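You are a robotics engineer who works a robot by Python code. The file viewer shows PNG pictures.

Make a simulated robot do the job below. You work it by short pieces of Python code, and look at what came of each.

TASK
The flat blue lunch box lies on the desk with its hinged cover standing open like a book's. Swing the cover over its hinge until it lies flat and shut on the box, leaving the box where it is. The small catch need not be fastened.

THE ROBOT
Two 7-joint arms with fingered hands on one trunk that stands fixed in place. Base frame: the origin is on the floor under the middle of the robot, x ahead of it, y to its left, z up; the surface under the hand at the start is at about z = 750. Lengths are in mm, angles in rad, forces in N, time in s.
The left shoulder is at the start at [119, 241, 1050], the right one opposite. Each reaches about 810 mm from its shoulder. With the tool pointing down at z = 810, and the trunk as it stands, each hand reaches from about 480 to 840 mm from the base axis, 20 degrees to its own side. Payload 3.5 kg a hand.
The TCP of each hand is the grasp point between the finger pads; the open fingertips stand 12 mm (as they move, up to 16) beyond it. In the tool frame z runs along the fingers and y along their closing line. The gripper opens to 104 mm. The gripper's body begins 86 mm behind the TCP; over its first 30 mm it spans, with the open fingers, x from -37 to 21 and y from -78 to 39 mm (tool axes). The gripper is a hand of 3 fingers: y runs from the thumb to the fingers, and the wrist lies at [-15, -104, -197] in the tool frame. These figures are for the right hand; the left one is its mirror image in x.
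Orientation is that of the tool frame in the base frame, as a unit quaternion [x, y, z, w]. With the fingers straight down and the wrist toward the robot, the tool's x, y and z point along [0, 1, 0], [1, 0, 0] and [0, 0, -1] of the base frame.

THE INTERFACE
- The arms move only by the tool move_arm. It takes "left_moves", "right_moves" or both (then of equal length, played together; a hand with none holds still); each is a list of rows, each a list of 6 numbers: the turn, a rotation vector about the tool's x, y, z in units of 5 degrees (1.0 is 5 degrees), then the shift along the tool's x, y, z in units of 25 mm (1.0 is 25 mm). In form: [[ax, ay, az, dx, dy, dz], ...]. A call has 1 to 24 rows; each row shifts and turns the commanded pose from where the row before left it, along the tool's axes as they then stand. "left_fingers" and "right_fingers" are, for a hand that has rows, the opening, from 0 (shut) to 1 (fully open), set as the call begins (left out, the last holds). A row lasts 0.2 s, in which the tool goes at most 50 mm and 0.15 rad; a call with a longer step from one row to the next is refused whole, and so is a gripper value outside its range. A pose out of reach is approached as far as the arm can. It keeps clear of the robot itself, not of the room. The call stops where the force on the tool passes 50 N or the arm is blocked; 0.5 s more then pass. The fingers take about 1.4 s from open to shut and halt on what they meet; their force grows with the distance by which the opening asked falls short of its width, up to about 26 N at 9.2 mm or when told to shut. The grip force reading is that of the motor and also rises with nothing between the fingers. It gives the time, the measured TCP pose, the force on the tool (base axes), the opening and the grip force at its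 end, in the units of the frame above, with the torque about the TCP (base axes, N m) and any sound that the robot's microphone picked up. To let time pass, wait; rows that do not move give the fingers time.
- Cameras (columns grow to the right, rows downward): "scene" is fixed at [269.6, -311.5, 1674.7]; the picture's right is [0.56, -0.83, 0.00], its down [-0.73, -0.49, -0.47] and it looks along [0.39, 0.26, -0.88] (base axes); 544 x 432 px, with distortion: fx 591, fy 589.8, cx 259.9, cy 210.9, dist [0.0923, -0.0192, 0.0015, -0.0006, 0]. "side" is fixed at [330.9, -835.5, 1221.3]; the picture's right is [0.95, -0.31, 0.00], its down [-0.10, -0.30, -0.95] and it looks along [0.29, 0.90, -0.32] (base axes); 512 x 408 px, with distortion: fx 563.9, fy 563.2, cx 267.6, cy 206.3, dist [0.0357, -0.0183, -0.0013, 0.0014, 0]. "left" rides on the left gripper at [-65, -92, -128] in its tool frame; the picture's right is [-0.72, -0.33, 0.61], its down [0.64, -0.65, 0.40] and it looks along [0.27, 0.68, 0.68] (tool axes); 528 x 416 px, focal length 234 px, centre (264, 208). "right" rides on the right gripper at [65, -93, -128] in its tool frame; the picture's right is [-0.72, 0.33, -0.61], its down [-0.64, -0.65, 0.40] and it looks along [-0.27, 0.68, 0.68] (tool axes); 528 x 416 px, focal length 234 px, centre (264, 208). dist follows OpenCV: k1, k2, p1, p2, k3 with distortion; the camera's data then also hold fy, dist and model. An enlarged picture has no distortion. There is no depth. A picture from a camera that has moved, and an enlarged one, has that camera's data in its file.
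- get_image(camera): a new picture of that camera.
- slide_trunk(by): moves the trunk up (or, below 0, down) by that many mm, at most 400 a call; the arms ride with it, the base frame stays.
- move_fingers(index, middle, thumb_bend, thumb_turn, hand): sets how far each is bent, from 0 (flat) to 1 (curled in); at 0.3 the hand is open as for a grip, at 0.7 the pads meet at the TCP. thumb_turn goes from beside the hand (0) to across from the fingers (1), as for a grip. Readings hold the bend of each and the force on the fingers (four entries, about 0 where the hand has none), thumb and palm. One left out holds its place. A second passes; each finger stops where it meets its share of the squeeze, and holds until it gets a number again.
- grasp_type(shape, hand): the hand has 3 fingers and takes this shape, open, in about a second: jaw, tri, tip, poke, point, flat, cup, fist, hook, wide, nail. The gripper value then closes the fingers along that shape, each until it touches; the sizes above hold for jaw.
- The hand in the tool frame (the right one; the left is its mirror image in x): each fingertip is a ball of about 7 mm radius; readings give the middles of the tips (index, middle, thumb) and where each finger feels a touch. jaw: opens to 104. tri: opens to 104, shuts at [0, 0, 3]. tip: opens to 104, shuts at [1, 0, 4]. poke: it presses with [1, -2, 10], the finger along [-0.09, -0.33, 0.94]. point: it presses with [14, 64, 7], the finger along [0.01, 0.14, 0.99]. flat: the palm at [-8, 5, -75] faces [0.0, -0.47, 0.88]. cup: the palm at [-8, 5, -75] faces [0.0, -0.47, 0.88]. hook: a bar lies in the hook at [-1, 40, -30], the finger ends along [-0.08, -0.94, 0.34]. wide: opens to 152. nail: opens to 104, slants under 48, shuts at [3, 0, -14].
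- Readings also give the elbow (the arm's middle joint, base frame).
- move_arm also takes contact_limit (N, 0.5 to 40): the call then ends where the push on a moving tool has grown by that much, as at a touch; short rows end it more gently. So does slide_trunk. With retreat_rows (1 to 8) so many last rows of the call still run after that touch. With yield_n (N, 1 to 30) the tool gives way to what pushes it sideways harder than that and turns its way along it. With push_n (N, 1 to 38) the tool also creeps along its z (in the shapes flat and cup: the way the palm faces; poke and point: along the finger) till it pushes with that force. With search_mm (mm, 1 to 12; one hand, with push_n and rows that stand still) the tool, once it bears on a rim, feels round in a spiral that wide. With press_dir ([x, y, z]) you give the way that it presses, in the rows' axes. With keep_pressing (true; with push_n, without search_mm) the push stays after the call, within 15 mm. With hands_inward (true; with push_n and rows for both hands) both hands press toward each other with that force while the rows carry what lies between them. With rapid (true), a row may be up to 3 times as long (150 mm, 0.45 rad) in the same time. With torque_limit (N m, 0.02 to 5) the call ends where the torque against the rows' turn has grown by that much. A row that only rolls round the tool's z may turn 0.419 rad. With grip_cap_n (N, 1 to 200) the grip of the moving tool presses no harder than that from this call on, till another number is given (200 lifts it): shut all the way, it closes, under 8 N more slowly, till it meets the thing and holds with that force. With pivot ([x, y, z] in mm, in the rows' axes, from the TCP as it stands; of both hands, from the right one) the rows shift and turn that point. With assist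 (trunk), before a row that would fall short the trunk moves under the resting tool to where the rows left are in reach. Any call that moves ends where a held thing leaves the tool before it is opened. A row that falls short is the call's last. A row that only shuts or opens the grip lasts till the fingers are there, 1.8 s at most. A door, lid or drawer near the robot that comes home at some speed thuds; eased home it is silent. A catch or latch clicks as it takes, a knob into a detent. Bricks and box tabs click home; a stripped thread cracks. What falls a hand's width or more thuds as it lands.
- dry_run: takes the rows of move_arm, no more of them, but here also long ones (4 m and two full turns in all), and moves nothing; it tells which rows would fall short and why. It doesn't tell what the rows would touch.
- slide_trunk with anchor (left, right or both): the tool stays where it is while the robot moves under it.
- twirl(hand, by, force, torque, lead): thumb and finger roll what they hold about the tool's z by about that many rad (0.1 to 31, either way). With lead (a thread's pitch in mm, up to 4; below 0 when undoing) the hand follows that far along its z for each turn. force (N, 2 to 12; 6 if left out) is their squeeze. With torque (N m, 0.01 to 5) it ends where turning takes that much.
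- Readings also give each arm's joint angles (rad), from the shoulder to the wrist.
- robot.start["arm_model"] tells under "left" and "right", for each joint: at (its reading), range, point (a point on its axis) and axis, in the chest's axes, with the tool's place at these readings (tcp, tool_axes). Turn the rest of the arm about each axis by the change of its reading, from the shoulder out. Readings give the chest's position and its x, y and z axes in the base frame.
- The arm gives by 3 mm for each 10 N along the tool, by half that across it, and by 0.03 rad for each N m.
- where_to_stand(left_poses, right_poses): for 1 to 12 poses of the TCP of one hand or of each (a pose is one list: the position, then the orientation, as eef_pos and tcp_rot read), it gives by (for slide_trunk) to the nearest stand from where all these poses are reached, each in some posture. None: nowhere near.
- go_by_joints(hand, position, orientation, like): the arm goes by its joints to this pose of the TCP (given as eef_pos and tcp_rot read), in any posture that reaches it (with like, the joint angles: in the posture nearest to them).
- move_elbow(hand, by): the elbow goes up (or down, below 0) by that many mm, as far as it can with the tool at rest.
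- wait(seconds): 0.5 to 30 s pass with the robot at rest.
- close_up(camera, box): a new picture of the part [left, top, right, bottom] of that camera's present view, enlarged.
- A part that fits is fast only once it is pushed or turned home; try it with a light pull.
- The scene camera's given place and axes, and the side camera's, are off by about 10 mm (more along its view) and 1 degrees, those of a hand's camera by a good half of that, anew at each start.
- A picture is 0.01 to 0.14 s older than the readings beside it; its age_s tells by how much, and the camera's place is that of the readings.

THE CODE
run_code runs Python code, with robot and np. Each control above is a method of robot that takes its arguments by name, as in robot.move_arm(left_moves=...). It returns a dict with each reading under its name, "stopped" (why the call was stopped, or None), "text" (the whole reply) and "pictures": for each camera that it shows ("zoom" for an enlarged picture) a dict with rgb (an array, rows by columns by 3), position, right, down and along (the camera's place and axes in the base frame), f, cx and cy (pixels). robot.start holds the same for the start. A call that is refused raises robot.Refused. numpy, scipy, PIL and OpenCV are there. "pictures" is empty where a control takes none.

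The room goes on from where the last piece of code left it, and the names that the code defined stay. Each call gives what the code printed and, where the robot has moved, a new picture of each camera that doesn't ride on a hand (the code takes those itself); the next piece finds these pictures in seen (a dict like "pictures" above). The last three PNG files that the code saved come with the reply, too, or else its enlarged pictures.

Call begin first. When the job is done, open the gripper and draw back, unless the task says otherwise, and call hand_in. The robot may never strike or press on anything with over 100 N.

Request:
begin()

```text
The code runs in /workdir/runs/start0.
clock: 0.0
left_eef_pos: [471.2, 29.9, 1102.8]
left_tcp_rot: [0.707, 0.707, 0.0, 0.0]
left_ft_force: [-0.5, 0.3, -0.1]
left_wrist_torque: [0.01, -0.02, 0.0]
left_gripper_width: 104.1
left_grasp_force: 0.0
left_shape: jaw
left_bend: [0.3, 0.3, 0.3, 0.97]
left_finger forces: [0.1, 0.1, 0.0, 0.0, 0.0, 0.0]
left_fingertips: [[-6.9, 58.3, 3.6], [11.4, 58.8, 3.5], [-0.1, -59.2, 1.8]]
left_joint angles: [2.239, 0.265, -1.103, 1.817, 1.407, -2.011, 1.456]
left_elbow: [389.0, 292.1, 1175.3]
right_eef_pos: [453.2, -340.5, 1155.8]
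right_tcp_rot: [0.707, 0.707, 0.0, 0.0]
right_ft_force: [-0.5, -0.2, -0.7]
right_wrist_torque: [-0.01, 0.03, -0.03]
right_gripper_width: 103.6
right_grasp_force: 0.1
right_shape: jaw
right_bend: [0.3, 0.3, 0.3, 0.97]
right_finger forces: [0.0, 0.0, 0.0, 0.0, 0.1, 0.0]
right_fingertips: [[6.6, 58.2, 2.4], [-11.0, 58.8, 4.6], [-0.2, -59.7, 3.1]]
right_joint angles: [2.293, 1.103, -0.956, 1.841, 1.597, -2.011, 0.716]
right_elbow: [251.2, -502.8, 1134.7]
trunk travel left (down, up): [-150.0, 604.0]
chest position: [100.7, -0.1, 1056.0]
chest axes: [[0.9606, 0.0002, -0.2779], [-0.0002, 1.0, 0.0], [0.2779, 0.0001, 0.9606]]
at 0 s; pictures: scene, side
```

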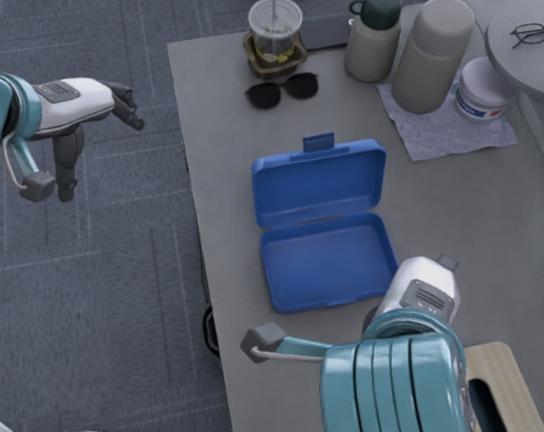

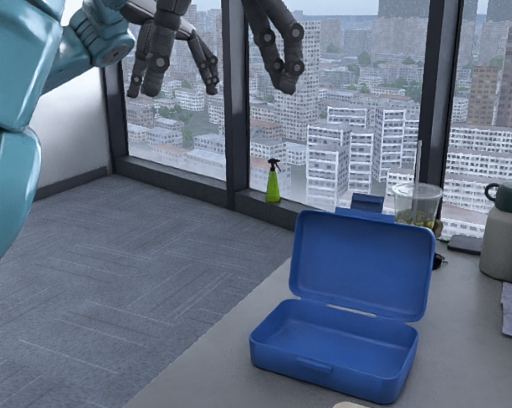

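```python
from PIL import Image
print(robot.start.keys())
def save(p,name):
    Image.fromarray(np.asarray(p['rgb']).astype(np.uint8)).save(name)
def info(p):
    return {k:v for k,v in p.items() if k!='rgb'}
for k,p in robot.start['pictures'].items(): print(k,info(p))
z1=robot.close_up(camera='scene',box=[230,115,420,325])['pictures']['zoom']; save(z1,'z1.png'); print(info(z1),z1['rgb'].shape)
z2=robot.close_up(camera='side',box=[235,180,455,408])['pictures']['zoom']; save(z2,'z2.png'); print(info(z2),z2['rgb'].shape)
r=robot.get_image(camera='right')['pictures']['right']; save(r,'r.png'); print(info(r))
print(robot.start['arm_model'])
```

```text
dict_keys(['stopped', 'text', 'clock', 'left_eef_pos', 'left_tcp_rot', 'left_ft_force', 'left_wrist_torque', 'left_gripper_width', 'left_grasp_force', 'left_shape', 'left_bend', 'left_finger forces', 'left_fingertips', 'left_joint angles', 'left_elbow', 'right_eef_pos', 'right_tcp_rot', 'right_ft_force', 'right_wrist_torque', 'right_gripper_width', 'right_grasp_force', 'right_shape', 'right_bend', 'right_finger forces', 'right_fingertips', 'right_joint angles', 'right_elbow', 'trunk travel left (down, up)', 'chest position', 'chest axes', 'pictures', 'arm_model'])
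scene {'position': array([ 269.6, -311.5, 1674.7]), 'right': array([ 0.5593, -0.829 ,  0.    ]), 'down': array([-0.733 , -0.4945, -0.4671]), 'along': array([ 0.3872,  0.2613, -0.8842]), 'f': 591.0, 'cx': 259.9, 'cy': 210.9, 'fy': 589.8, 'dist': array([ 0.0923, -0.0192,  0.0015, -0.0006,  0.    ]), 'model': 'radial', 'age_s': 0.101}
right {'position': array([ 362.2, -275.7, 1284.6]), 'right': array([ 0.3257, -0.7183,  0.6148]), 'down': array([-0.6517, -0.6417, -0.4044]), 'along': array([ 0.685 , -0.269 , -0.6771]), 'f': 233.8, 'cx': 264.0, 'cy': 208.0, 'age_s': 0.046}
left {'position': array([ 378.8,  -33.3, 1231.1]), 'right': array([-0.3244, -0.7199, -0.6136]), 'down': array([-0.6536,  0.6396, -0.4047]), 'along': array([ 0.6839,  0.2697, -0.678 ]), 'f': 233.8, 'cx': 264.0, 'cy': 208.0, 'age_s': 0.034}
side {'position': array([ 330.9, -835.5, 1221.3]), 'right': array([ 0.9507, -0.3102,  0.    ]), 'down': array([-0.0982, -0.301 , -0.9486]), 'along': array([ 0.2942,  0.9018, -0.3166]), 'f': 563.9, 'cx': 267.6, 'cy': 206.3, 'fy': 563.2, 'dist': array([ 0.0357, -0.0183, -0.0013,  0.0014,  0.    ]), 'model': 'radial', 'age_s': 0.08}
{'position': array([ 269.6, -311.5, 1674.7]), 'right': array([ 0.5593, -0.829 ,  0.    ]), 'down': array([-0.733 , -0.4945, -0.4671]), 'along': array([ 0.3872,  0.2613, -0.8842]), 'f': 1226.2, 'cx': 137.9, 'cy': 198.9, 'age_s': 0.101} (435, 544, 3)
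{'position': array([ 330.9, -835.5, 1221.3]), 'right': array([ 0.9507, -0.3102,  0.    ]), 'down': array([-0.0982, -0.301 , -0.9486]), 'along': array([ 0.2942,  0.9018, -0.3166]), 'f': 1014.3, 'cx': 117.6, 'cy': 47.3, 'age_s': 0.08} (410, 512, 3)
{'position': array([ 362.2, -275.7, 1284.6]), 'right': array([ 0.3257, -0.7183,  0.6148]), 'down': array([-0.6517, -0.6417, -0.4044]), 'along': array([ 0.685 , -0.269 , -0.6771]), 'f': 233.8, 'cx': 264.0, 'cy': 208.0, 'age_s': 0.046}
{'left': {'at': [2.23943, 0.26529, -1.1027, 1.81724, 1.40708, -2.0101, 1.45595], 'range': [[-1.15192, 2.96706], [-0.40143, 2.56563], [-2.56563, 2.56563], [0.03491, 2.51327], [-2.86234, 2.86234], [-2.00713, 2.00713], [-3.00197, 3.00197]], 'point': [[20.0, 173.5, 0.0], [20.0, 240.5, 0.0], [88.5, 264.2, 54.1], [245.6, 294.9, 194.7], [241.3, 216.0, 245.0], [188.7, 45.8, 309.0], [232.7, 45.8, 276.0]], 'axis': [[0.0, -1.0, 0.0], [-0.6198, 0.0, 0.7847], [-0.7573, -0.2623, -0.5982], [0.646, -0.4353, -0.627], [0.2778, 0.8992, -0.3381], [-0.5961, -0.1146, -0.7947], [-0.7999, -0.0002, 0.6001]], 'slides': [False, False, False, False, False, False, False], 'tcp': [343.8, 30.8, 148.5], 'tool_axes': [[-0.0001, 1.0, 0.0002], [0.9607, 0.0, 0.2777], [0.2777, 0.0002, -0.9607]]}, 'right': {'at': [2.29406, 1.1027, -0.95714, 1.84097, 1.5968, -2.0101, 0.71558], 'range': [[-1.15192, 2.96706], [-0.40143, 2.56563], [-2.56563, 2.56563], [0.03491, 2.51327], [-2.86234, 2.86234], [-2.00713, 2.00713], [-3.00197, 3.00197]], 'point': [[20.0, -173.5, 0.0], [20.0, -240.5, 0.0], [50.6, -321.3, 27.0], [126.8, -499.1, 116.3], [143.6, -468.1, 203.0], [156.8, -355.7, 354.8], [200.8, -355.6, 321.8]], 'axis': [[0.0, -1.0, 0.0], [0.6618, 0.0, -0.7497], [0.3383, -0.8924, 0.2986], [-0.9263, -0.2598, 0.2729], [0.0696, 0.5937, 0.8016], [0.3942,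 -0.7546, 0.5246], [0.7998, 0.0004, -0.6003]], 'slides': [False, False, False, False, False, False, False], 'tcp': [311.9, -340.5, 194.3], 'tool_axes': [[-0.0005, 1.0, 0.0001], [0.9607, 0.0004, 0.2775], [0.2775, 0.0002, -0.9607]]}}
at 0 s; pictures: z1.png, z2.png, r.png
```

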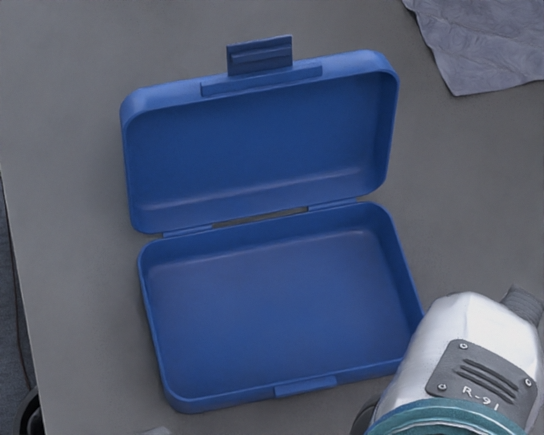

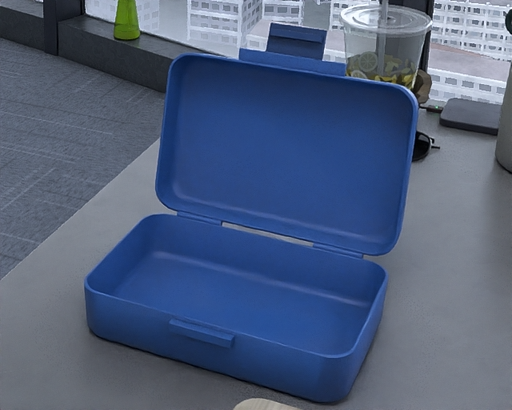

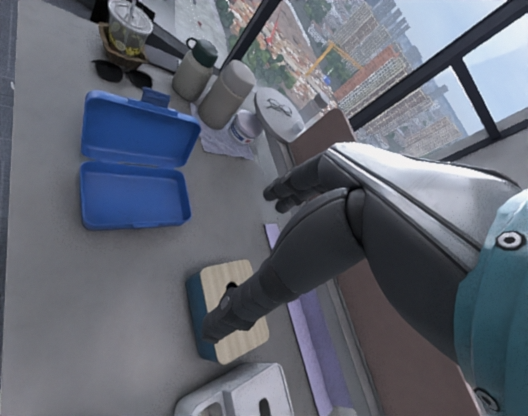

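```python
np.set_printoptions(precision=1,suppress=True,linewidth=150)
def ray(p,u,v):
    d=p['along']+p['right']*(u-p['cx'])/p['f']+p['down']*(v-p['cy'])/p.get('fy',p['f'])
    return p['position'],d/np.linalg.norm(d)
def tri(*obs):
    A=np.zeros((3,3));b=np.zeros(3);R=[]
    for p,u,v in obs:
        o,d=ray(p,u,v);M=np.eye(3)-np.outer(d,d);A+=M;b+=M@o;R.append((o,M))
    x=np.linalg.solve(A,b)
    return x,[round(float(np.linalg.norm(M@(x-o))),1) for o,M in R]
def onz(p,u,v,z):
    o,d=ray(p,u,v);return o+d*(z-o[2])/d[2]
def proj(p,X):
    d=np.array(X)-p['position'];z=d@p['along']
    return np.array([p['cx']+p['f']*(d@p['right'])/z,p['cy']+p.get('fy',p['f'])*(d@p['down'])/z])
pts={'gapL':((213,225),(222,223)),'gapR':((308,208),(313,244)),'hL':((163,235),(178,213)),'hR':((357,200),(363,255)),
'catchTL':((227,45),(271,23)),'catchTR':((292,36),(326,30)),'fcL':((275,391),(169,322)),'fcR':((336,381),(232,338)),
'lipL':((201,86),(240,50)),'lipR':((322,66),(346,65))}
for k,(a,b) in pts.items(): print(k,*tri((z1,*a),(z2,*b)))
z3=robot.close_up(camera='right',box=[50,60,230,250])['pictures']['zoom']; save(z3,'z3.png'); print(info(z3))
l=robot.get_image(camera='left')['pictures']['left']; save(l,'l.png')
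z4=robot.close_up(camera='scene',box=[220,0,544,250])['pictures']['zoom']; save(z4,'z4.png'); print(info(z4))
```

```text
gapL [ 664.2 -115.1  798.4] [2.9, 2.9]
gapR [ 721.9 -170.1  796.8] [1.8, 1.8]
hL [634.2 -87.1 799. ] [3.0, 3.0]
hR [ 751.1 -199.4  796.9] [1.1, 1.1]
catchTL [714.9 -85.5 965.9] [0.9, 0.9]
catchTR [ 747.9 -119.5  966.2] [0.1, 0.1]
fcL [ 574.7 -226.6  788.3] [4.8, 4.8]
fcR [ 608.9 -260.9  788.7] [3.1, 3.1]
lipL [688.8 -81.6 943.1] [1.2, 1.2]
lipR [ 753.8 -144.4  942.6] [0.6, 0.6]
{'position': array([ 362.2, -275.7, 1284.6]), 'right': array([ 0.3, -0.7,  0.6]), 'down': array([-0.7, -0.6, -0.4]), 'along': array([ 0.7, -0.3, -0.7]), 'f': 511.9, 'cx': 535.5, 'cy': 324.0, 'age_s': 0.046}
{'position': array([ 269.6, -311.5, 1674.7]), 'right': array([ 0.6, -0.8,  0. ]), 'down': array([-0.7, -0.5, -0.5]), 'along': array([ 0.4,  0.3, -0.9]), 'f': 1009.2, 'cx': 68.0, 'cy': 362.7, 'age_s': 0.101}
at 0 s; pictures: z3.png, l.png, z4.png
```

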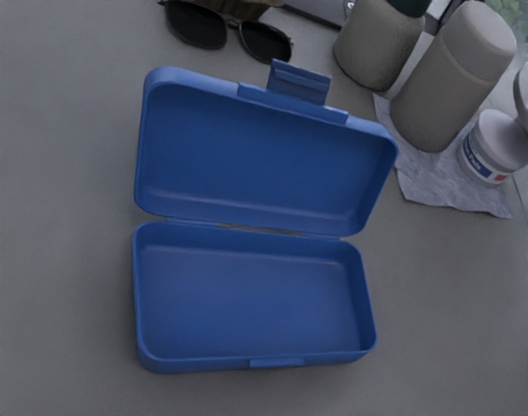

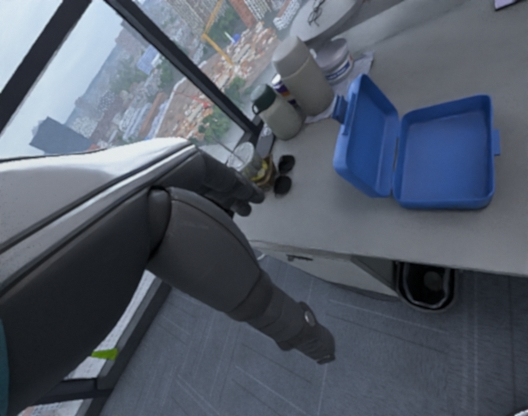

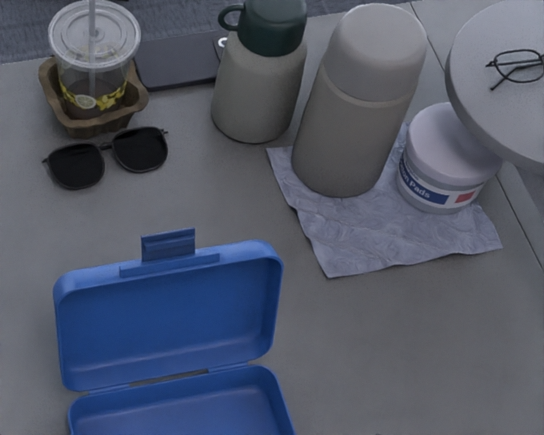

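```python
np.set_printoptions(precision=2,suppress=True,linewidth=150)
z5=robot.close_up(camera='left',box=[320,60,510,220])['pictures']['zoom']; 
def big(p,name,s=2):
    im=Image.fromarray(np.asarray(p['rgb']).astype(np.uint8)); im.resize((im.width*s,im.height*s),Image.LANCZOS).save(name)
big(z5,'z5.png'); print(info(z5)); big(z3,'z3.png'); big(z2,'z2.png')
```

```text
{'position': array([ 378.8,  -33.3, 1231.1]), 'right': array([-0.32, -0.72, -0.61]), 'down': array([-0.65,  0.64, -0.4 ]), 'along': array([ 0.68,  0.27, -0.68]), 'f': 607.8, 'cx': -128.6, 'cy': 384.8, 'age_s': 0.034}
at 0 s; pictures: z5.png, z3.png, z2.png
```

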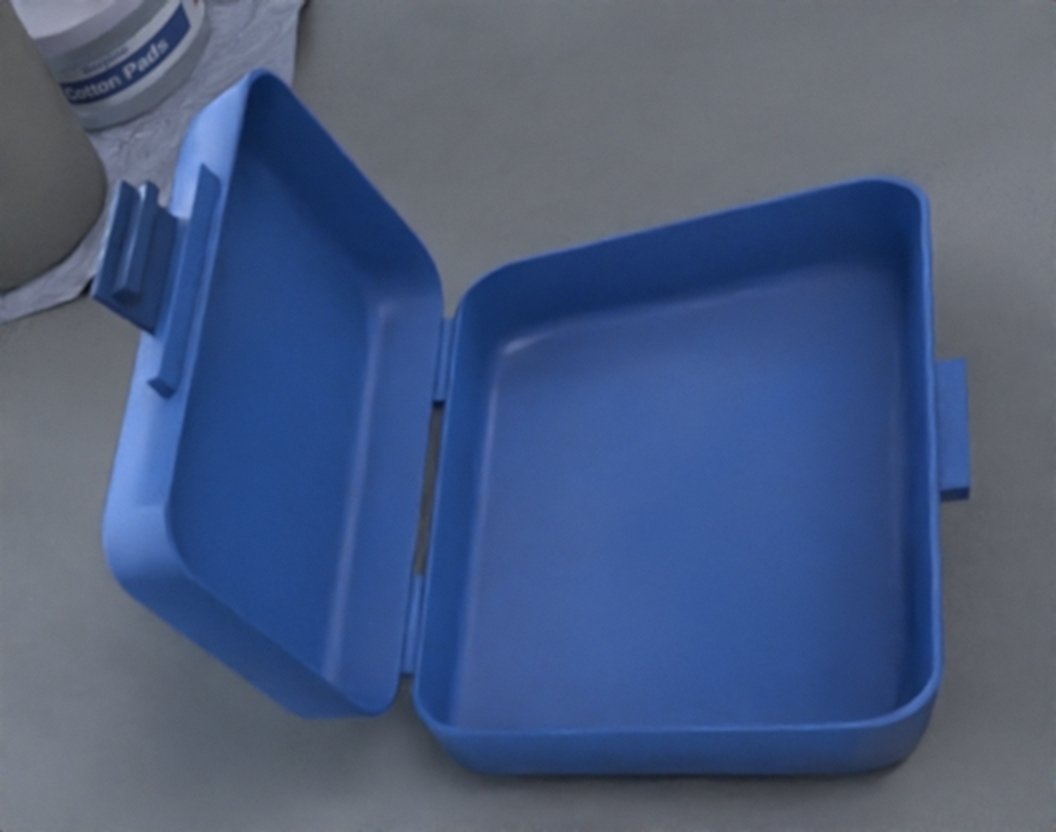

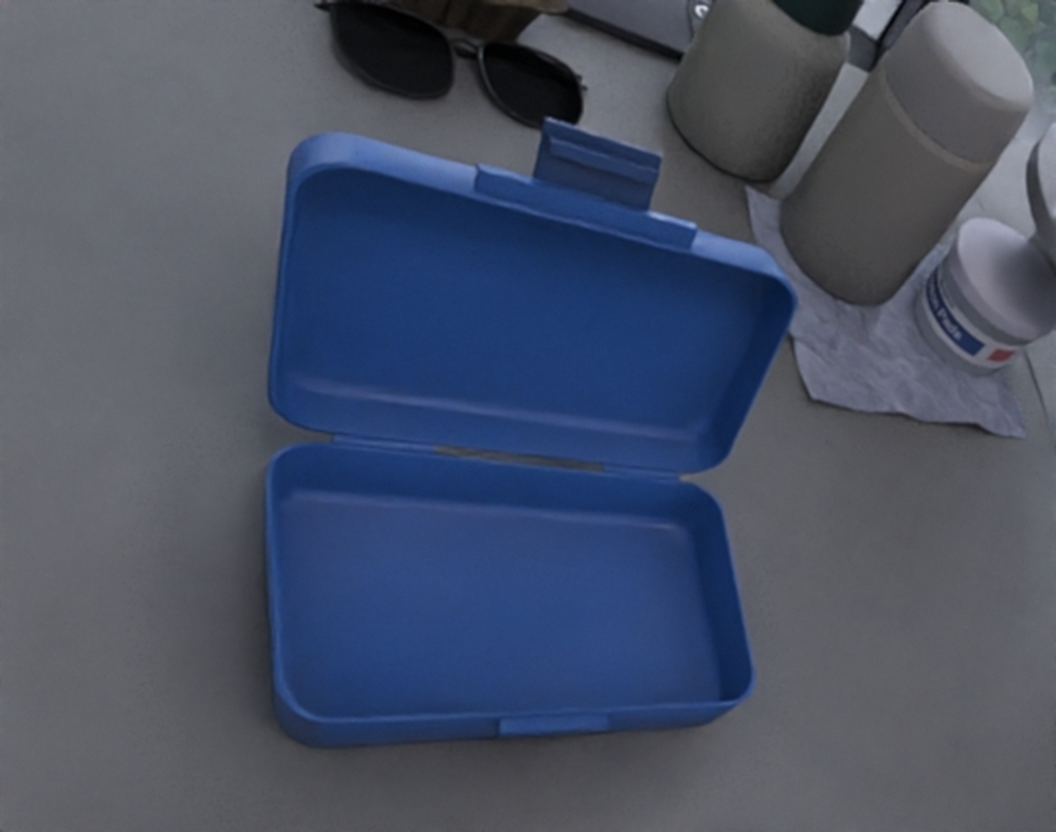

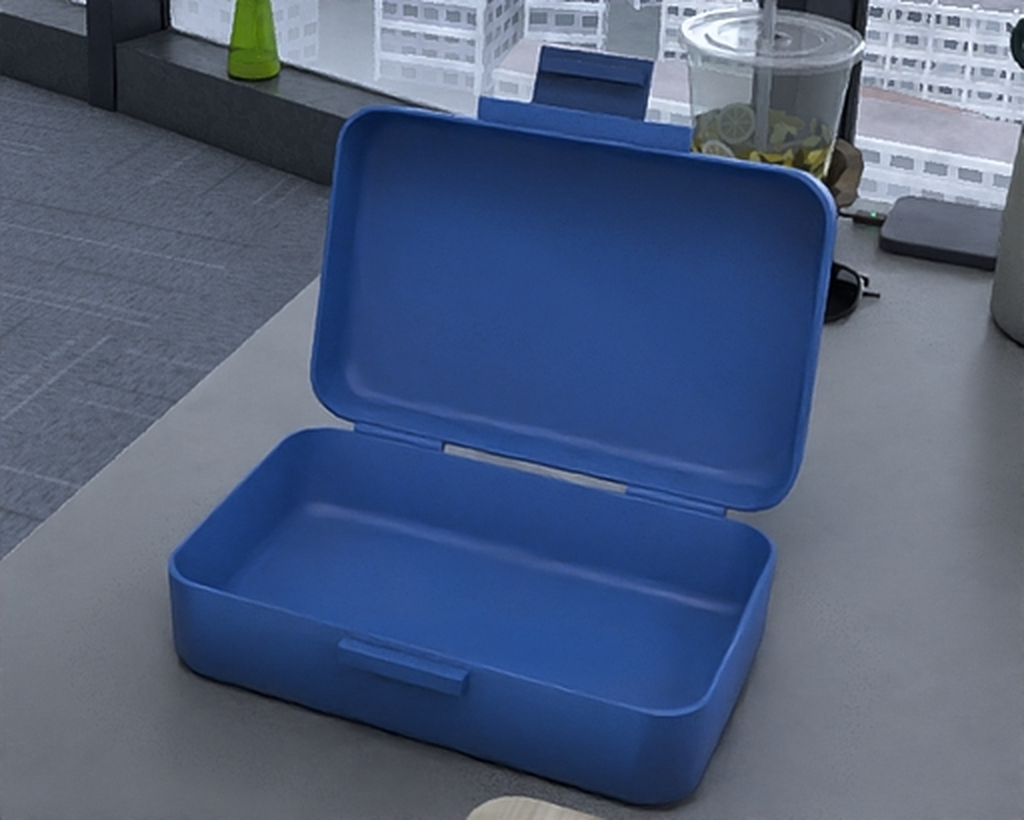

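```python
from scipy.optimize import least_squares
from scipy.spatial.transform import Rotation as Rot
h=lambda u,v:(u/2,v/2)
obs={
'gapL':{0:(213,225),1:h(444,446),2:h(436,449),3:h(421,574)},
'gapR':{0:(308,208),1:h(627,488),2:h(603,467),3:h(438,405)},
'hL':{0:(163,235),1:h(355,427),2:h(333,438),3:h(407,675)},
'hR':{0:(357,200),1:h(726,511),2:h(680,477),3:h(449,319)},
'catchTL':{0:(227,45),1:h(541,47),2:h(545,119),3:h(92,291)},
'catchTR':{0:(292,36),1:h(654,61),2:h(661,154),3:h(122,181)},
'fcL':{0:(275,391),1:h(338,646),2:h(500,725),3:h(969,487)},
'fcR':{0:(336,380),1:h(461,682),2:h(609,719),3:h(966,359)},
'lipL':{0:(201,86),1:h(479,98),2:h(477,167),3:h(155,383)},
'lipR':{0:(322,66),1:h(692,129),2:h(697,225),3:h(205,165)}}
cams=[z1,z2,z3,z5]
keys=list(obs)
X0=np.array([tri(*[(cams[i],*uv) for i,uv in obs[k].items()])[0] for k in keys])
def adj(p,d):
    R=Rot.from_rotvec(d[3:]).as_matrix();q=dict(p);q['position']=p['position']+d[:3]
    for k in('right','down','along'):q[k]=R@p[k]
    return q
sig=[(8,.012),(8,.012),(4,.007),(4,.007)]
def res(x):
    D=x[:24].reshape(4,6);X=x[24:].reshape(-1,3);r=[]
    C=[adj(c,d) for c,d in zip(cams,D)]
    for k,P in zip(keys,X):
        for i,uv in obs[k].items(): r+=list((proj(C[i],P)-uv)/1.0)
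    for d,s in zip(D,sig): r+=list(d[:3]/s[0])+list(d[3:]/s[1])
    return np.array(r)
s=least_squares(res,np.r_[np.zeros(24),X0.ravel()],x_scale='jac')
D=s.x[:24].reshape(4,6);X=dict(zip(keys,s.x[24:].reshape(-1,3)));print(np.sqrt(np.mean(s.fun**2)));print(D[:,:3],np.degrees(D[:,3:]))
C=[adj(c,d) for c,d in zip(cams,D)]
H=(X['hL']+X['hR']+X['gapL']+X['gapR'])/4
a=X['hR']-X['hL']+X['lipR']-X['lipL'];a[2]=0;a/=np.linalg.norm(a);b=np.array([-a[1],a[0],0]);up=np.array([0,0,1.])
B=np.array([a,b,up])
loc=lambda P:B@(np.array(P)-H)
print('H',H,a,b)
for k in keys: print(k,X[k],loc(X[k]))
def ona(p,u,v,av):
    o,d=ray(p,u,v);t=(av-(o-H)@a)/(d@a);return loc(o+t*d)
for uv in [(103,540),(125,590),(300,718),(165,520),(185,565),(395,690),(380,712),(470,735),(880,722),(935,680),(480,773),(880,768)]:
    print(uv,ona(C[3],*h(*uv),-100))
z4a=adj(z4,D[0])
for n,uv in {'glasses':(105,165),'cupbase':(95,125),'bottle1':(255,141),'bottle2':(338,196),'napkin':(328,277),'pads':(440,212)}.items():
    P=onz(z4a,*uv,750);print(n,P,loc(P))
ra=adj(r,D[2])
for uv in [(187,272),(250,260),(268,340),(218,363)]:
    P=onz(ra,*uv,830);print('tissue',P,loc(P))
```

```text
0.7022766796994876
[[ -5.15 -15.08   2.92]
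 [ 11.56  15.83  -2.31]
 [ -6.09  -5.15   2.91]
 [  4.49   4.96  -3.06]] [[-0.01  0.31 -0.17]
 [-0.66  0.62 -0.15]
 [-0.26  0.11  0.18]
 [ 0.22 -0.28 -0.21]]
H [ 685.52 -159.64  799.48] [ 0.71 -0.71  0.  ] [0.71 0.71 0.  ]
gapL [ 657.41 -132.7   800.48] [-38.92  -0.86   1.  ]
gapR [ 713.8  -186.56  798.84] [39.04  0.99 -0.64]
hL [ 628.93 -103.51  799.04] [-79.71  -0.39  -0.44]
hR [ 741.95 -215.77  799.56] [79.59  0.26  0.08]
catchTL [ 710.85 -101.21  960.67] [-23.45  59.2  161.19]
catchTR [ 743.75 -134.37  960.29] [ 23.26  59.05 160.81]
fcL [ 567.35 -244.43  795.75] [ -23.5  -143.54   -3.73]
fcR [ 600.54 -277.77  795.41] [  23.55 -143.61   -4.07]
lipL [684.72 -96.6  938.73] [-45.17  43.97 139.25]
lipR [ 747.21 -160.12  939.52] [ 43.93  43.32 140.04]
(103, 540) [-100.     51.72  135.86]
(125, 590) [-100.     57.2   106.34]
(300, 718) [-100.     31.35    8.17]
(165, 520) [-100.     29.67  141.76]
(185, 565) [-100.     33.08  117.06]
(395, 690) [-100.     -5.07   27.88]
(380, 712) [-100.      3.54   11.48]
(470, 735) [-100.    -20.39   -8.34]
(880, 722) [-100.   -124.65   -3.1 ]
(935, 680) [-100.   -135.16   22.37]
(480, 773) [-100.    -17.42  -41.18]
(880, 768) [-100.   -124.93  -35.63]
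glasses [903.34  53.45 750.  ] [  3.11 304.7  -49.48]
cupbase [946.72  95.55 750.  ] [  3.97 365.14 -49.48]
bottle1 [1030.46  -73.46  750.  ] [182.73 304.98 -49.48]
bottle2 [1012.84 -190.3   750.  ] [252.97 209.95 -49.48]
napkin [ 909.29 -230.51  750.  ] [208.26 108.27 -49.48]
pads [1056.42 -295.6   750.  ] [358.28 166.39 -49.48]
tissue [ 540.07 -378.55  830.  ] [  52.14 -257.61   30.52]
tissue [ 652.42 -492.08  830.  ] [ 211.86 -258.32   30.52]
tissue [ 521.64 -612.35  830.  ] [ 204.56 -435.84   30.52]
tissue [ 437.19 -520.54  830.  ] [  79.93 -430.74   30.52]
at 0 s; pictures: none, as the robot has not moved
```

```python
state={'last':robot.start}
def pose(hand='right'):
    s=state['last'];return np.array(s[hand+'_eef_pos'],float),Rot.from_quat(s[hand+'_tcp_rot']).as_matrix()
def W(av,bv,zv): return H+av*a+bv*b+zv*up
def Rt(t):
    # t: degrees that the tool's z leans from straight down toward +b
    t=np.radians(t);y=np.cos(t)*b+np.sin(t)*up;z=np.sin(t)*b-np.cos(t)*up
    return np.array([np.cross(y,z),y,z]).T
def cov(th,r_,n_):
    t=np.radians(th);return np.array([-r_*np.cos(t)+n_*np.sin(t),r_*np.sin(t)+n_*np.cos(t)])
def rows_for(way,hand='right',step=30,ang=0.1,start=None):
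    p,R=start if start is not None else pose(hand);rows=[]
    for q,S in way:
        rv=Rot.from_matrix(R.T@S).as_rotvec();n=max(1,int(np.ceil(max(np.linalg.norm(q-p)/step,np.linalg.norm(rv)/ang))))
        d=(q-p)/n
        for i in range(n):
            rows.append(list(np.degrees(rv/n)/5)+list(R.T@d/25));R=R@Rot.from_rotvec(rv/n).as_matrix()
        p=q
    return [[float(x) for x in r_] for r_ in rows]
def show(s,hand='right'):
    p,R=pose(hand)
    print('stopped',s['stopped'],'| tcp',p,'loc',loc(p),'tilt',round(np.degrees(np.arctan2(R[:,2]@b,-R[2,2])),1),'F',s[hand+'_ft_force'],'w',s[hand+'_gripper_width'],'ff',s[hand+'_finger forces'])
    print(' tips',[loc(p+R@np.array(t)) for t in s[hand+'_fingertips']],'q',s[hand+'_joint angles'],'elbow',s[hand+'_elbow'])
    for ln in s['text'].split('\n'):
        if any(w in ln.lower() for w in('sound','thud','click','touch','heard')): print('  >>',ln)
def go(way,hand='right',step=30,ang=0.1,**kw):
    rows=rows_for(way,hand,step,ang);assert len(rows)<=24,len(rows)
    s=robot.move_arm(**{hand+'_moves':rows},**kw);state['last']=s;show(s,hand);return s
way=[(W(0,45,225),Rt(0)),(W(0,40,122),Rt(-5))]
for th,t in[(90,0),(75,15),(60,30),(45,40),(30,45),(15,45)]:
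    way.append((W(0,*cov(th,120,5)),Rt(t)))
rows=rows_for(way,step=400,ang=2)
print(robot.dry_run(right_moves=rows)['text'])
```

```text
every row is in reach
right fingertips at the last pose, as now bent (base frame): [[631.0, -206.0, 874.0], [644.0, -217.0, 874.0], [576.0, -269.0, 792.0]]
at 0 s; pictures: scene, side
```

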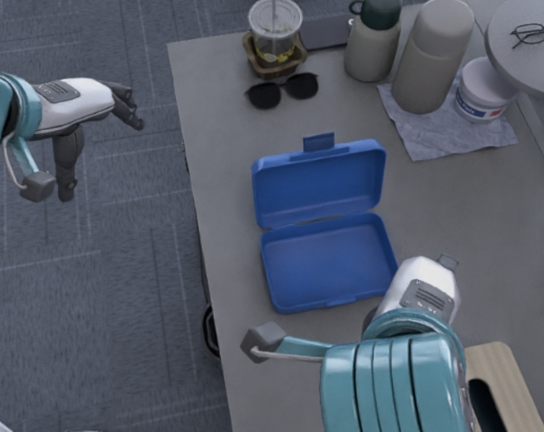

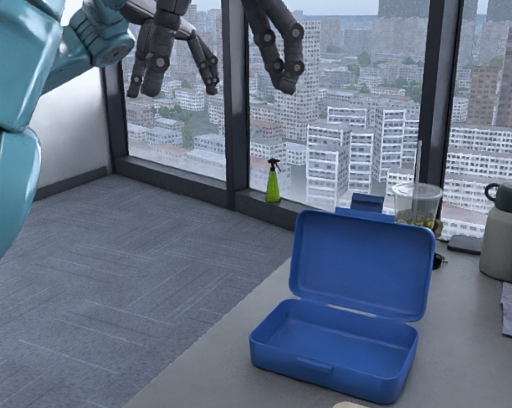

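```python
s=go([(W(0,45,225),Rt(0))],step=25,ang=0.08)
def look(name='v.png'):
    global L,S_
    L=robot.close_up(camera='left',box=[270,20,520,230])['pictures']['zoom'];big(L,'L.png')
    S_=robot.close_up(camera='side',box=[200,100,480,408])['pictures']['zoom'];big(S_,'S.png')
look()
```

```text
stopped None | tcp [ 716.4 -128.6 1025.5] loc [ -0.15  43.78 226.02] tilt -0.3 F [0.8, 0.2, 0.1] w 103.6 ff [0.0, 0.1, 0.0, 0.1, 0.1, 0.0]
 tips [array([ -6.87, 101.95, 223.36]), array([ 10.73, 102.58, 221.16]), array([  0.18, -15.93, 223.19])] q [2.049, 0.278, -1.19, 0.735, 1.573, -1.386, -0.312] elbow [411.4, -299.0, 1114.1]
at 4 s; pictures: scene, side, L.png, S.png
```

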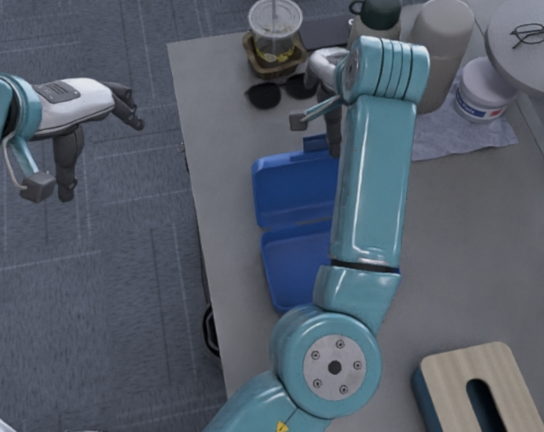

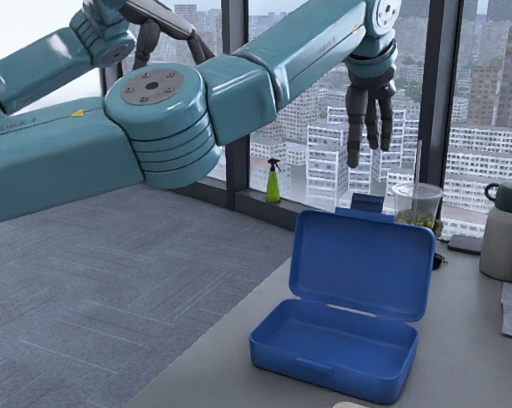

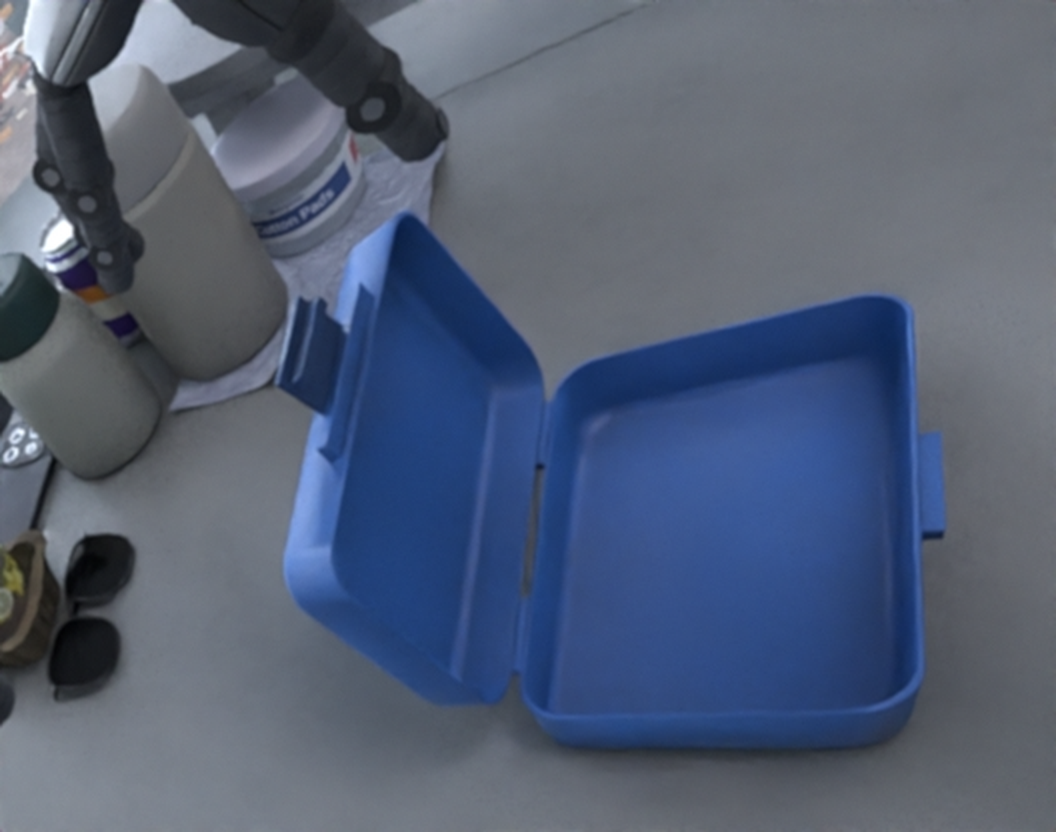

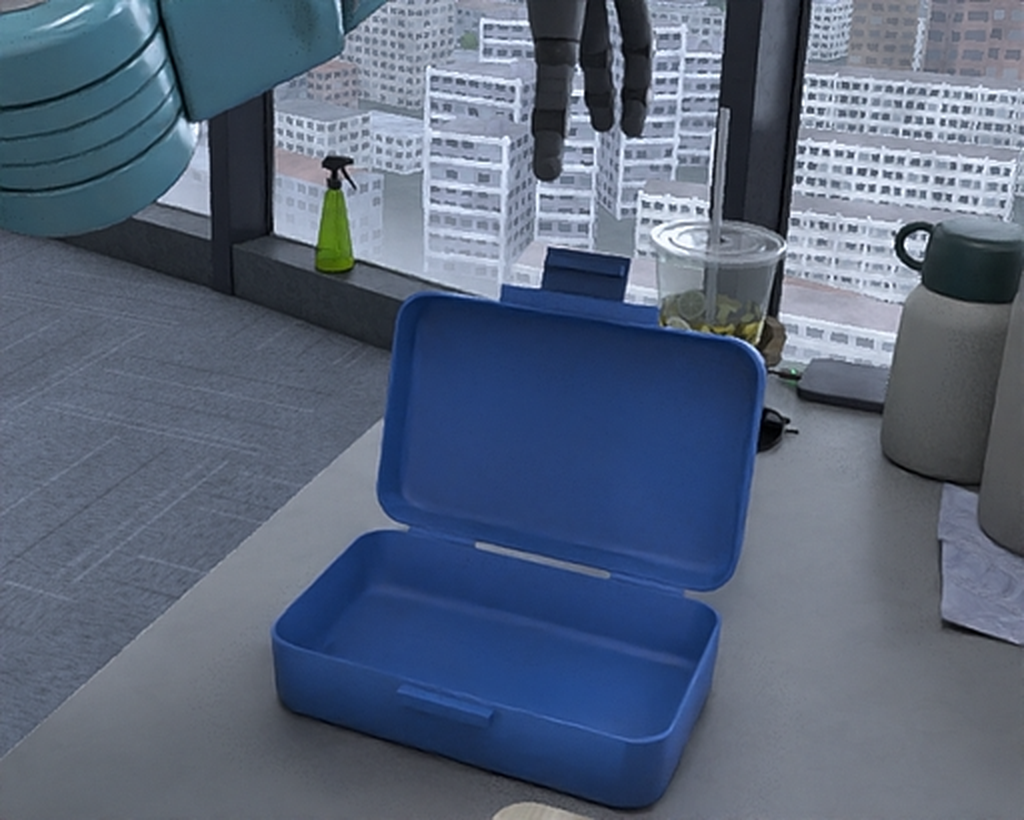

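```python
p,R=pose()
print(info(L)['position'],z5['position'])
for t in s['right_fingertips']:
    P=p+R@np.array(t);print(2*proj(adj(L,D[3]),P),2*proj(adj(S_,D[1]),P))
s=go([(W(0,45,165),Rt(0)),(W(0,45,118),Rt(0))],step=8,right_fingers=0.65,contact_limit=3)
look()
```

```text
[ 378.6  -33.3 1231.2] [ 378.8  -33.3 1231.1]
[123.08 274.95] [605.86 124.  ]
[134.93 247.08] [636.6  130.73]
[426.01 135.41] [550.34 175.4 ]
stopped None | tcp [ 717.9 -124.9  915.5] loc [ -1.71  47.46 116.02] tilt 0.3 F [-0.4, 0.6, 0.2] w 67.4 ff [0.0, 0.0, 0.2, 0.1, 0.0, 0.0]
 tips [array([ -7.49,  89.26, 112.33]), array([  9.92,  88.4 , 112.46]), array([ -1.51,   6.17, 112.71])] q [1.813, 0.389, -1.199, 0.99, 1.478, -1.208, -0.232] elbow [411.4, -328.8, 1044.6]
at 8 s; pictures: scene, side, L.png, S.png
```

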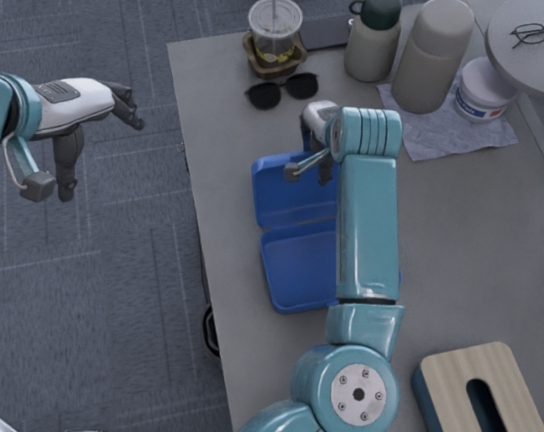

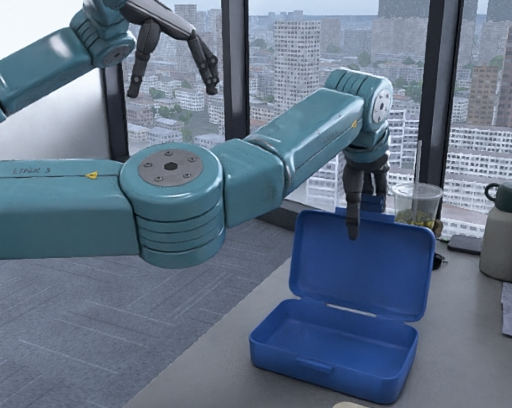

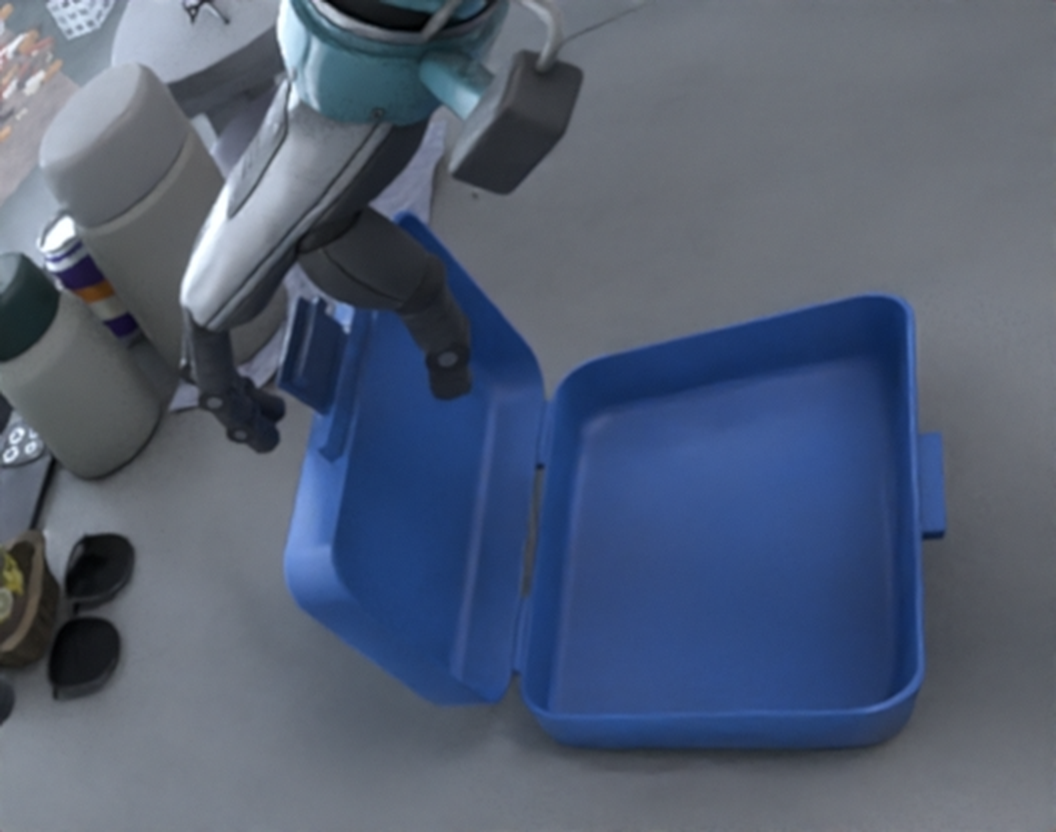

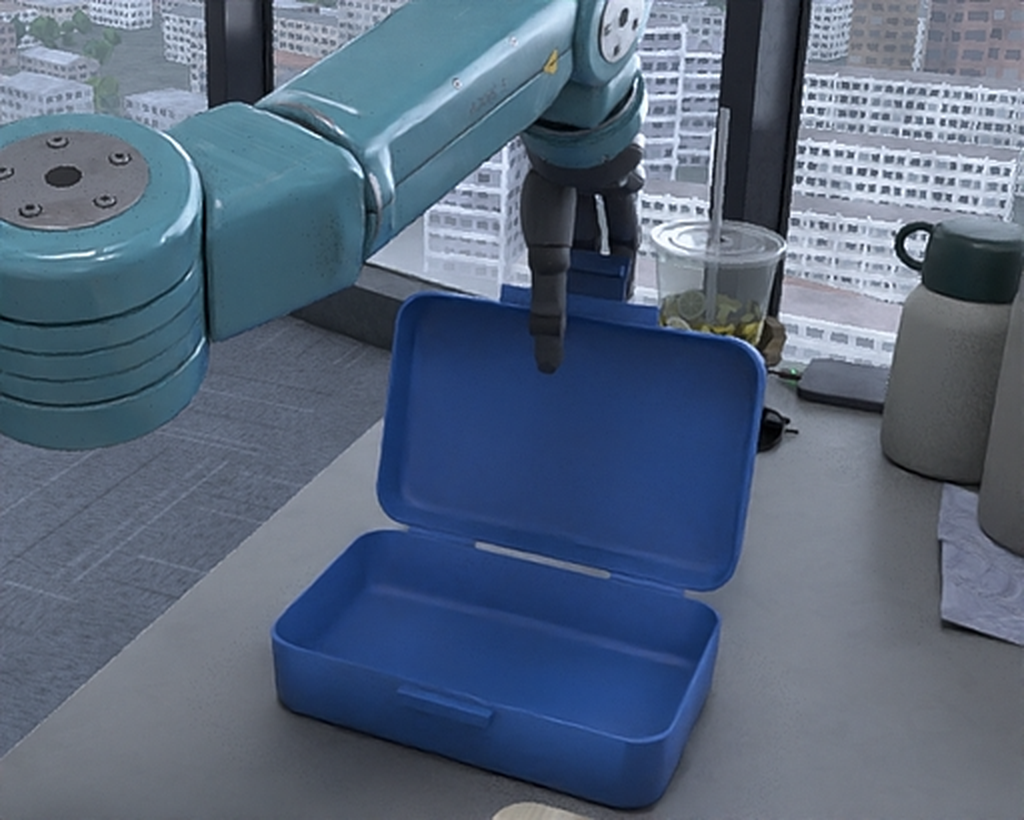

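```python
def tcp_for(th,t,rf=120,half=33.5,nf=33):
    f=cov(th,rf,nf);R=Rt(t);P=W(0,*f)-R@np.array([0,half,3.5]);return P,R
way=[tcp_for(105,0)]+[tcp_for(th,max(0,90-th)) for th in (100,95,90,85)]
s=go(way,step=5,right_fingers=0.5,contact_limit=4)
look()
```

```text
stopped None | tcp [ 678.7 -169.   923.8] loc [  1.8  -11.44 124.32] tilt 5.0 F [0.0, -0.6, 0.6] w 51.3 ff [0.0, 0.1, 0.0, 0.1, 0.1, 0.0]
 tips [array([ -4.81,  21.65, 122.61]), array([ 12.7 ,  21.81, 123.53]), array([  1.77, -44.96, 118.4 ])] q [1.745, 0.66, -1.169, 1.353, 1.508, -1.15, -0.136] elbow [375.9, -404.8, 1031.6]
at 12 s; pictures: scene, side, L.png, S.png
```

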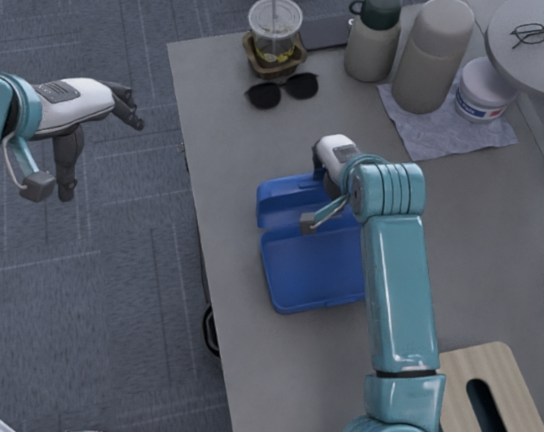

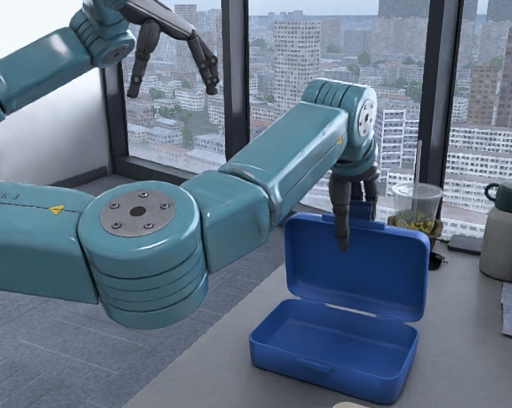

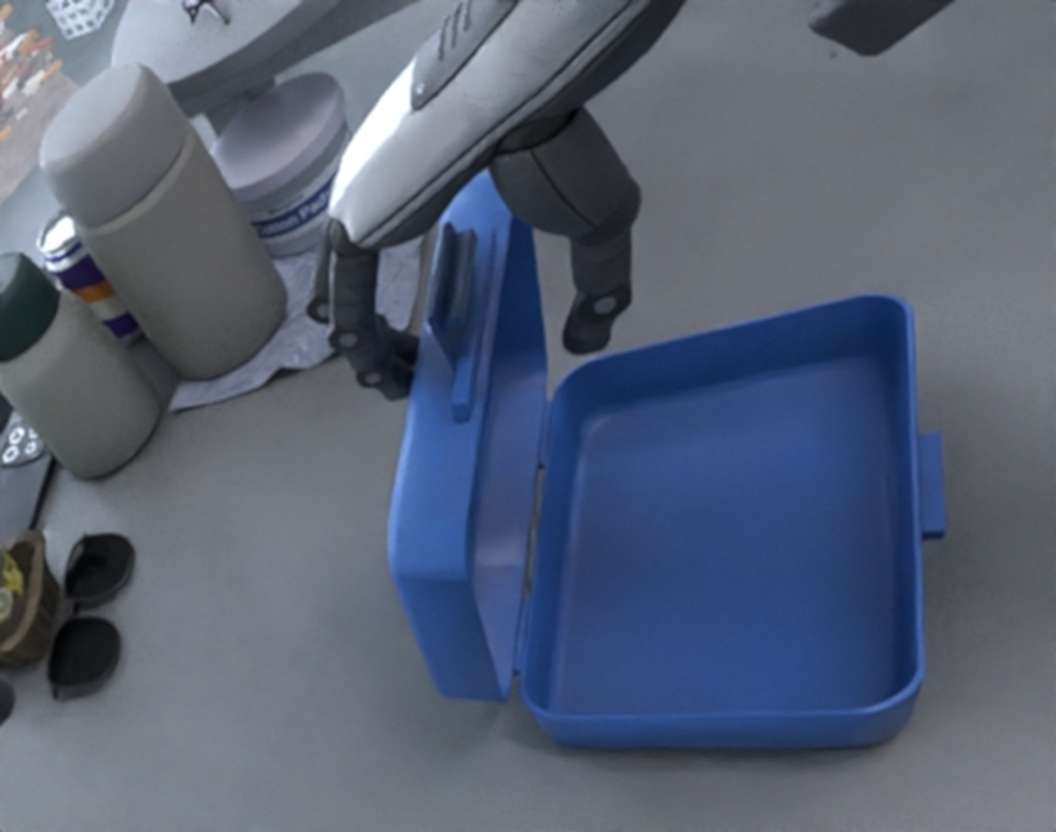

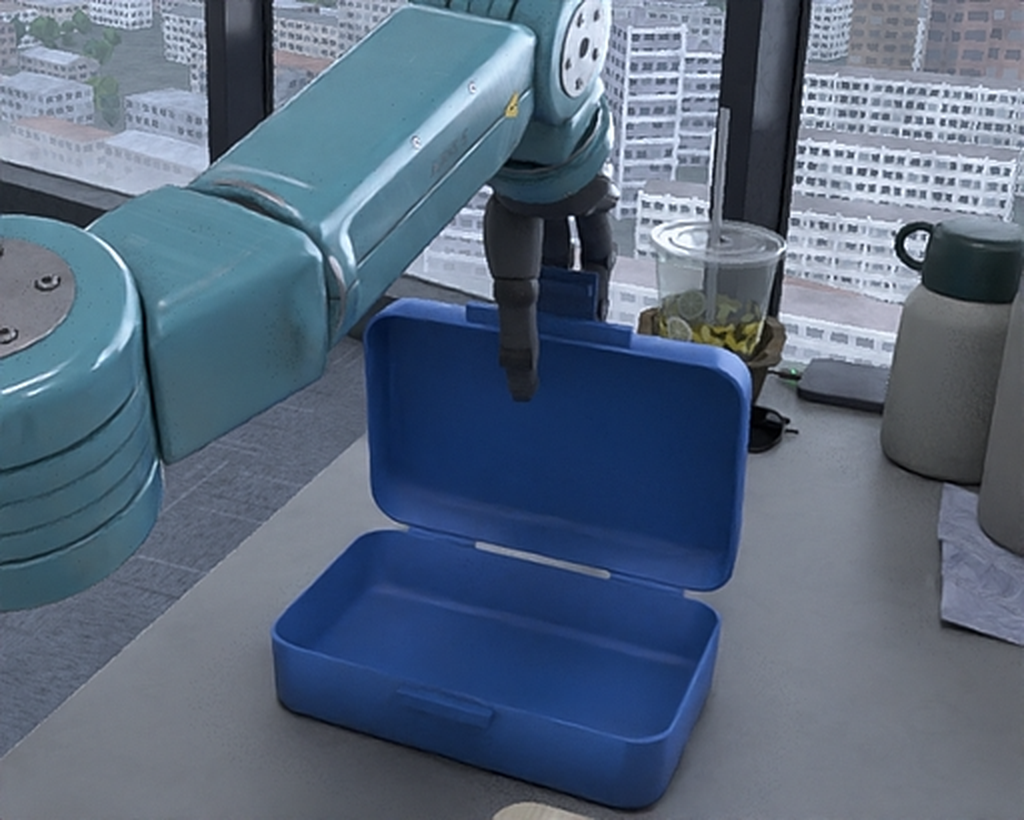

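```python
way=[tcp_for(th,t) for th,t in ((80,10),(75,15),(70,20),(65,24),(60,27),(55,30))]
s=go(way,step=5,contact_limit=4)
look()
```

```text
stopped None | tcp [ 634.3 -211.   901.5] loc [  0.15 -72.54 102.02] tilt 30.1 F [-0.2, 0.4, -0.1] w 51.4 ff [0.0, 0.0, 0.1, 0.0, 0.2, 0.0]
 tips [array([ -6.55, -41.84, 114.46]), array([ 10.94, -42.1 , 115.53]), array([   0.29, -100.37,   82.44])] q [1.384, 1.089, -1.04, 1.798, 1.634, -0.567, -0.271] elbow [269.1, -497.1, 985.1]
at 16 s; pictures: scene, side, L.png, S.png
```

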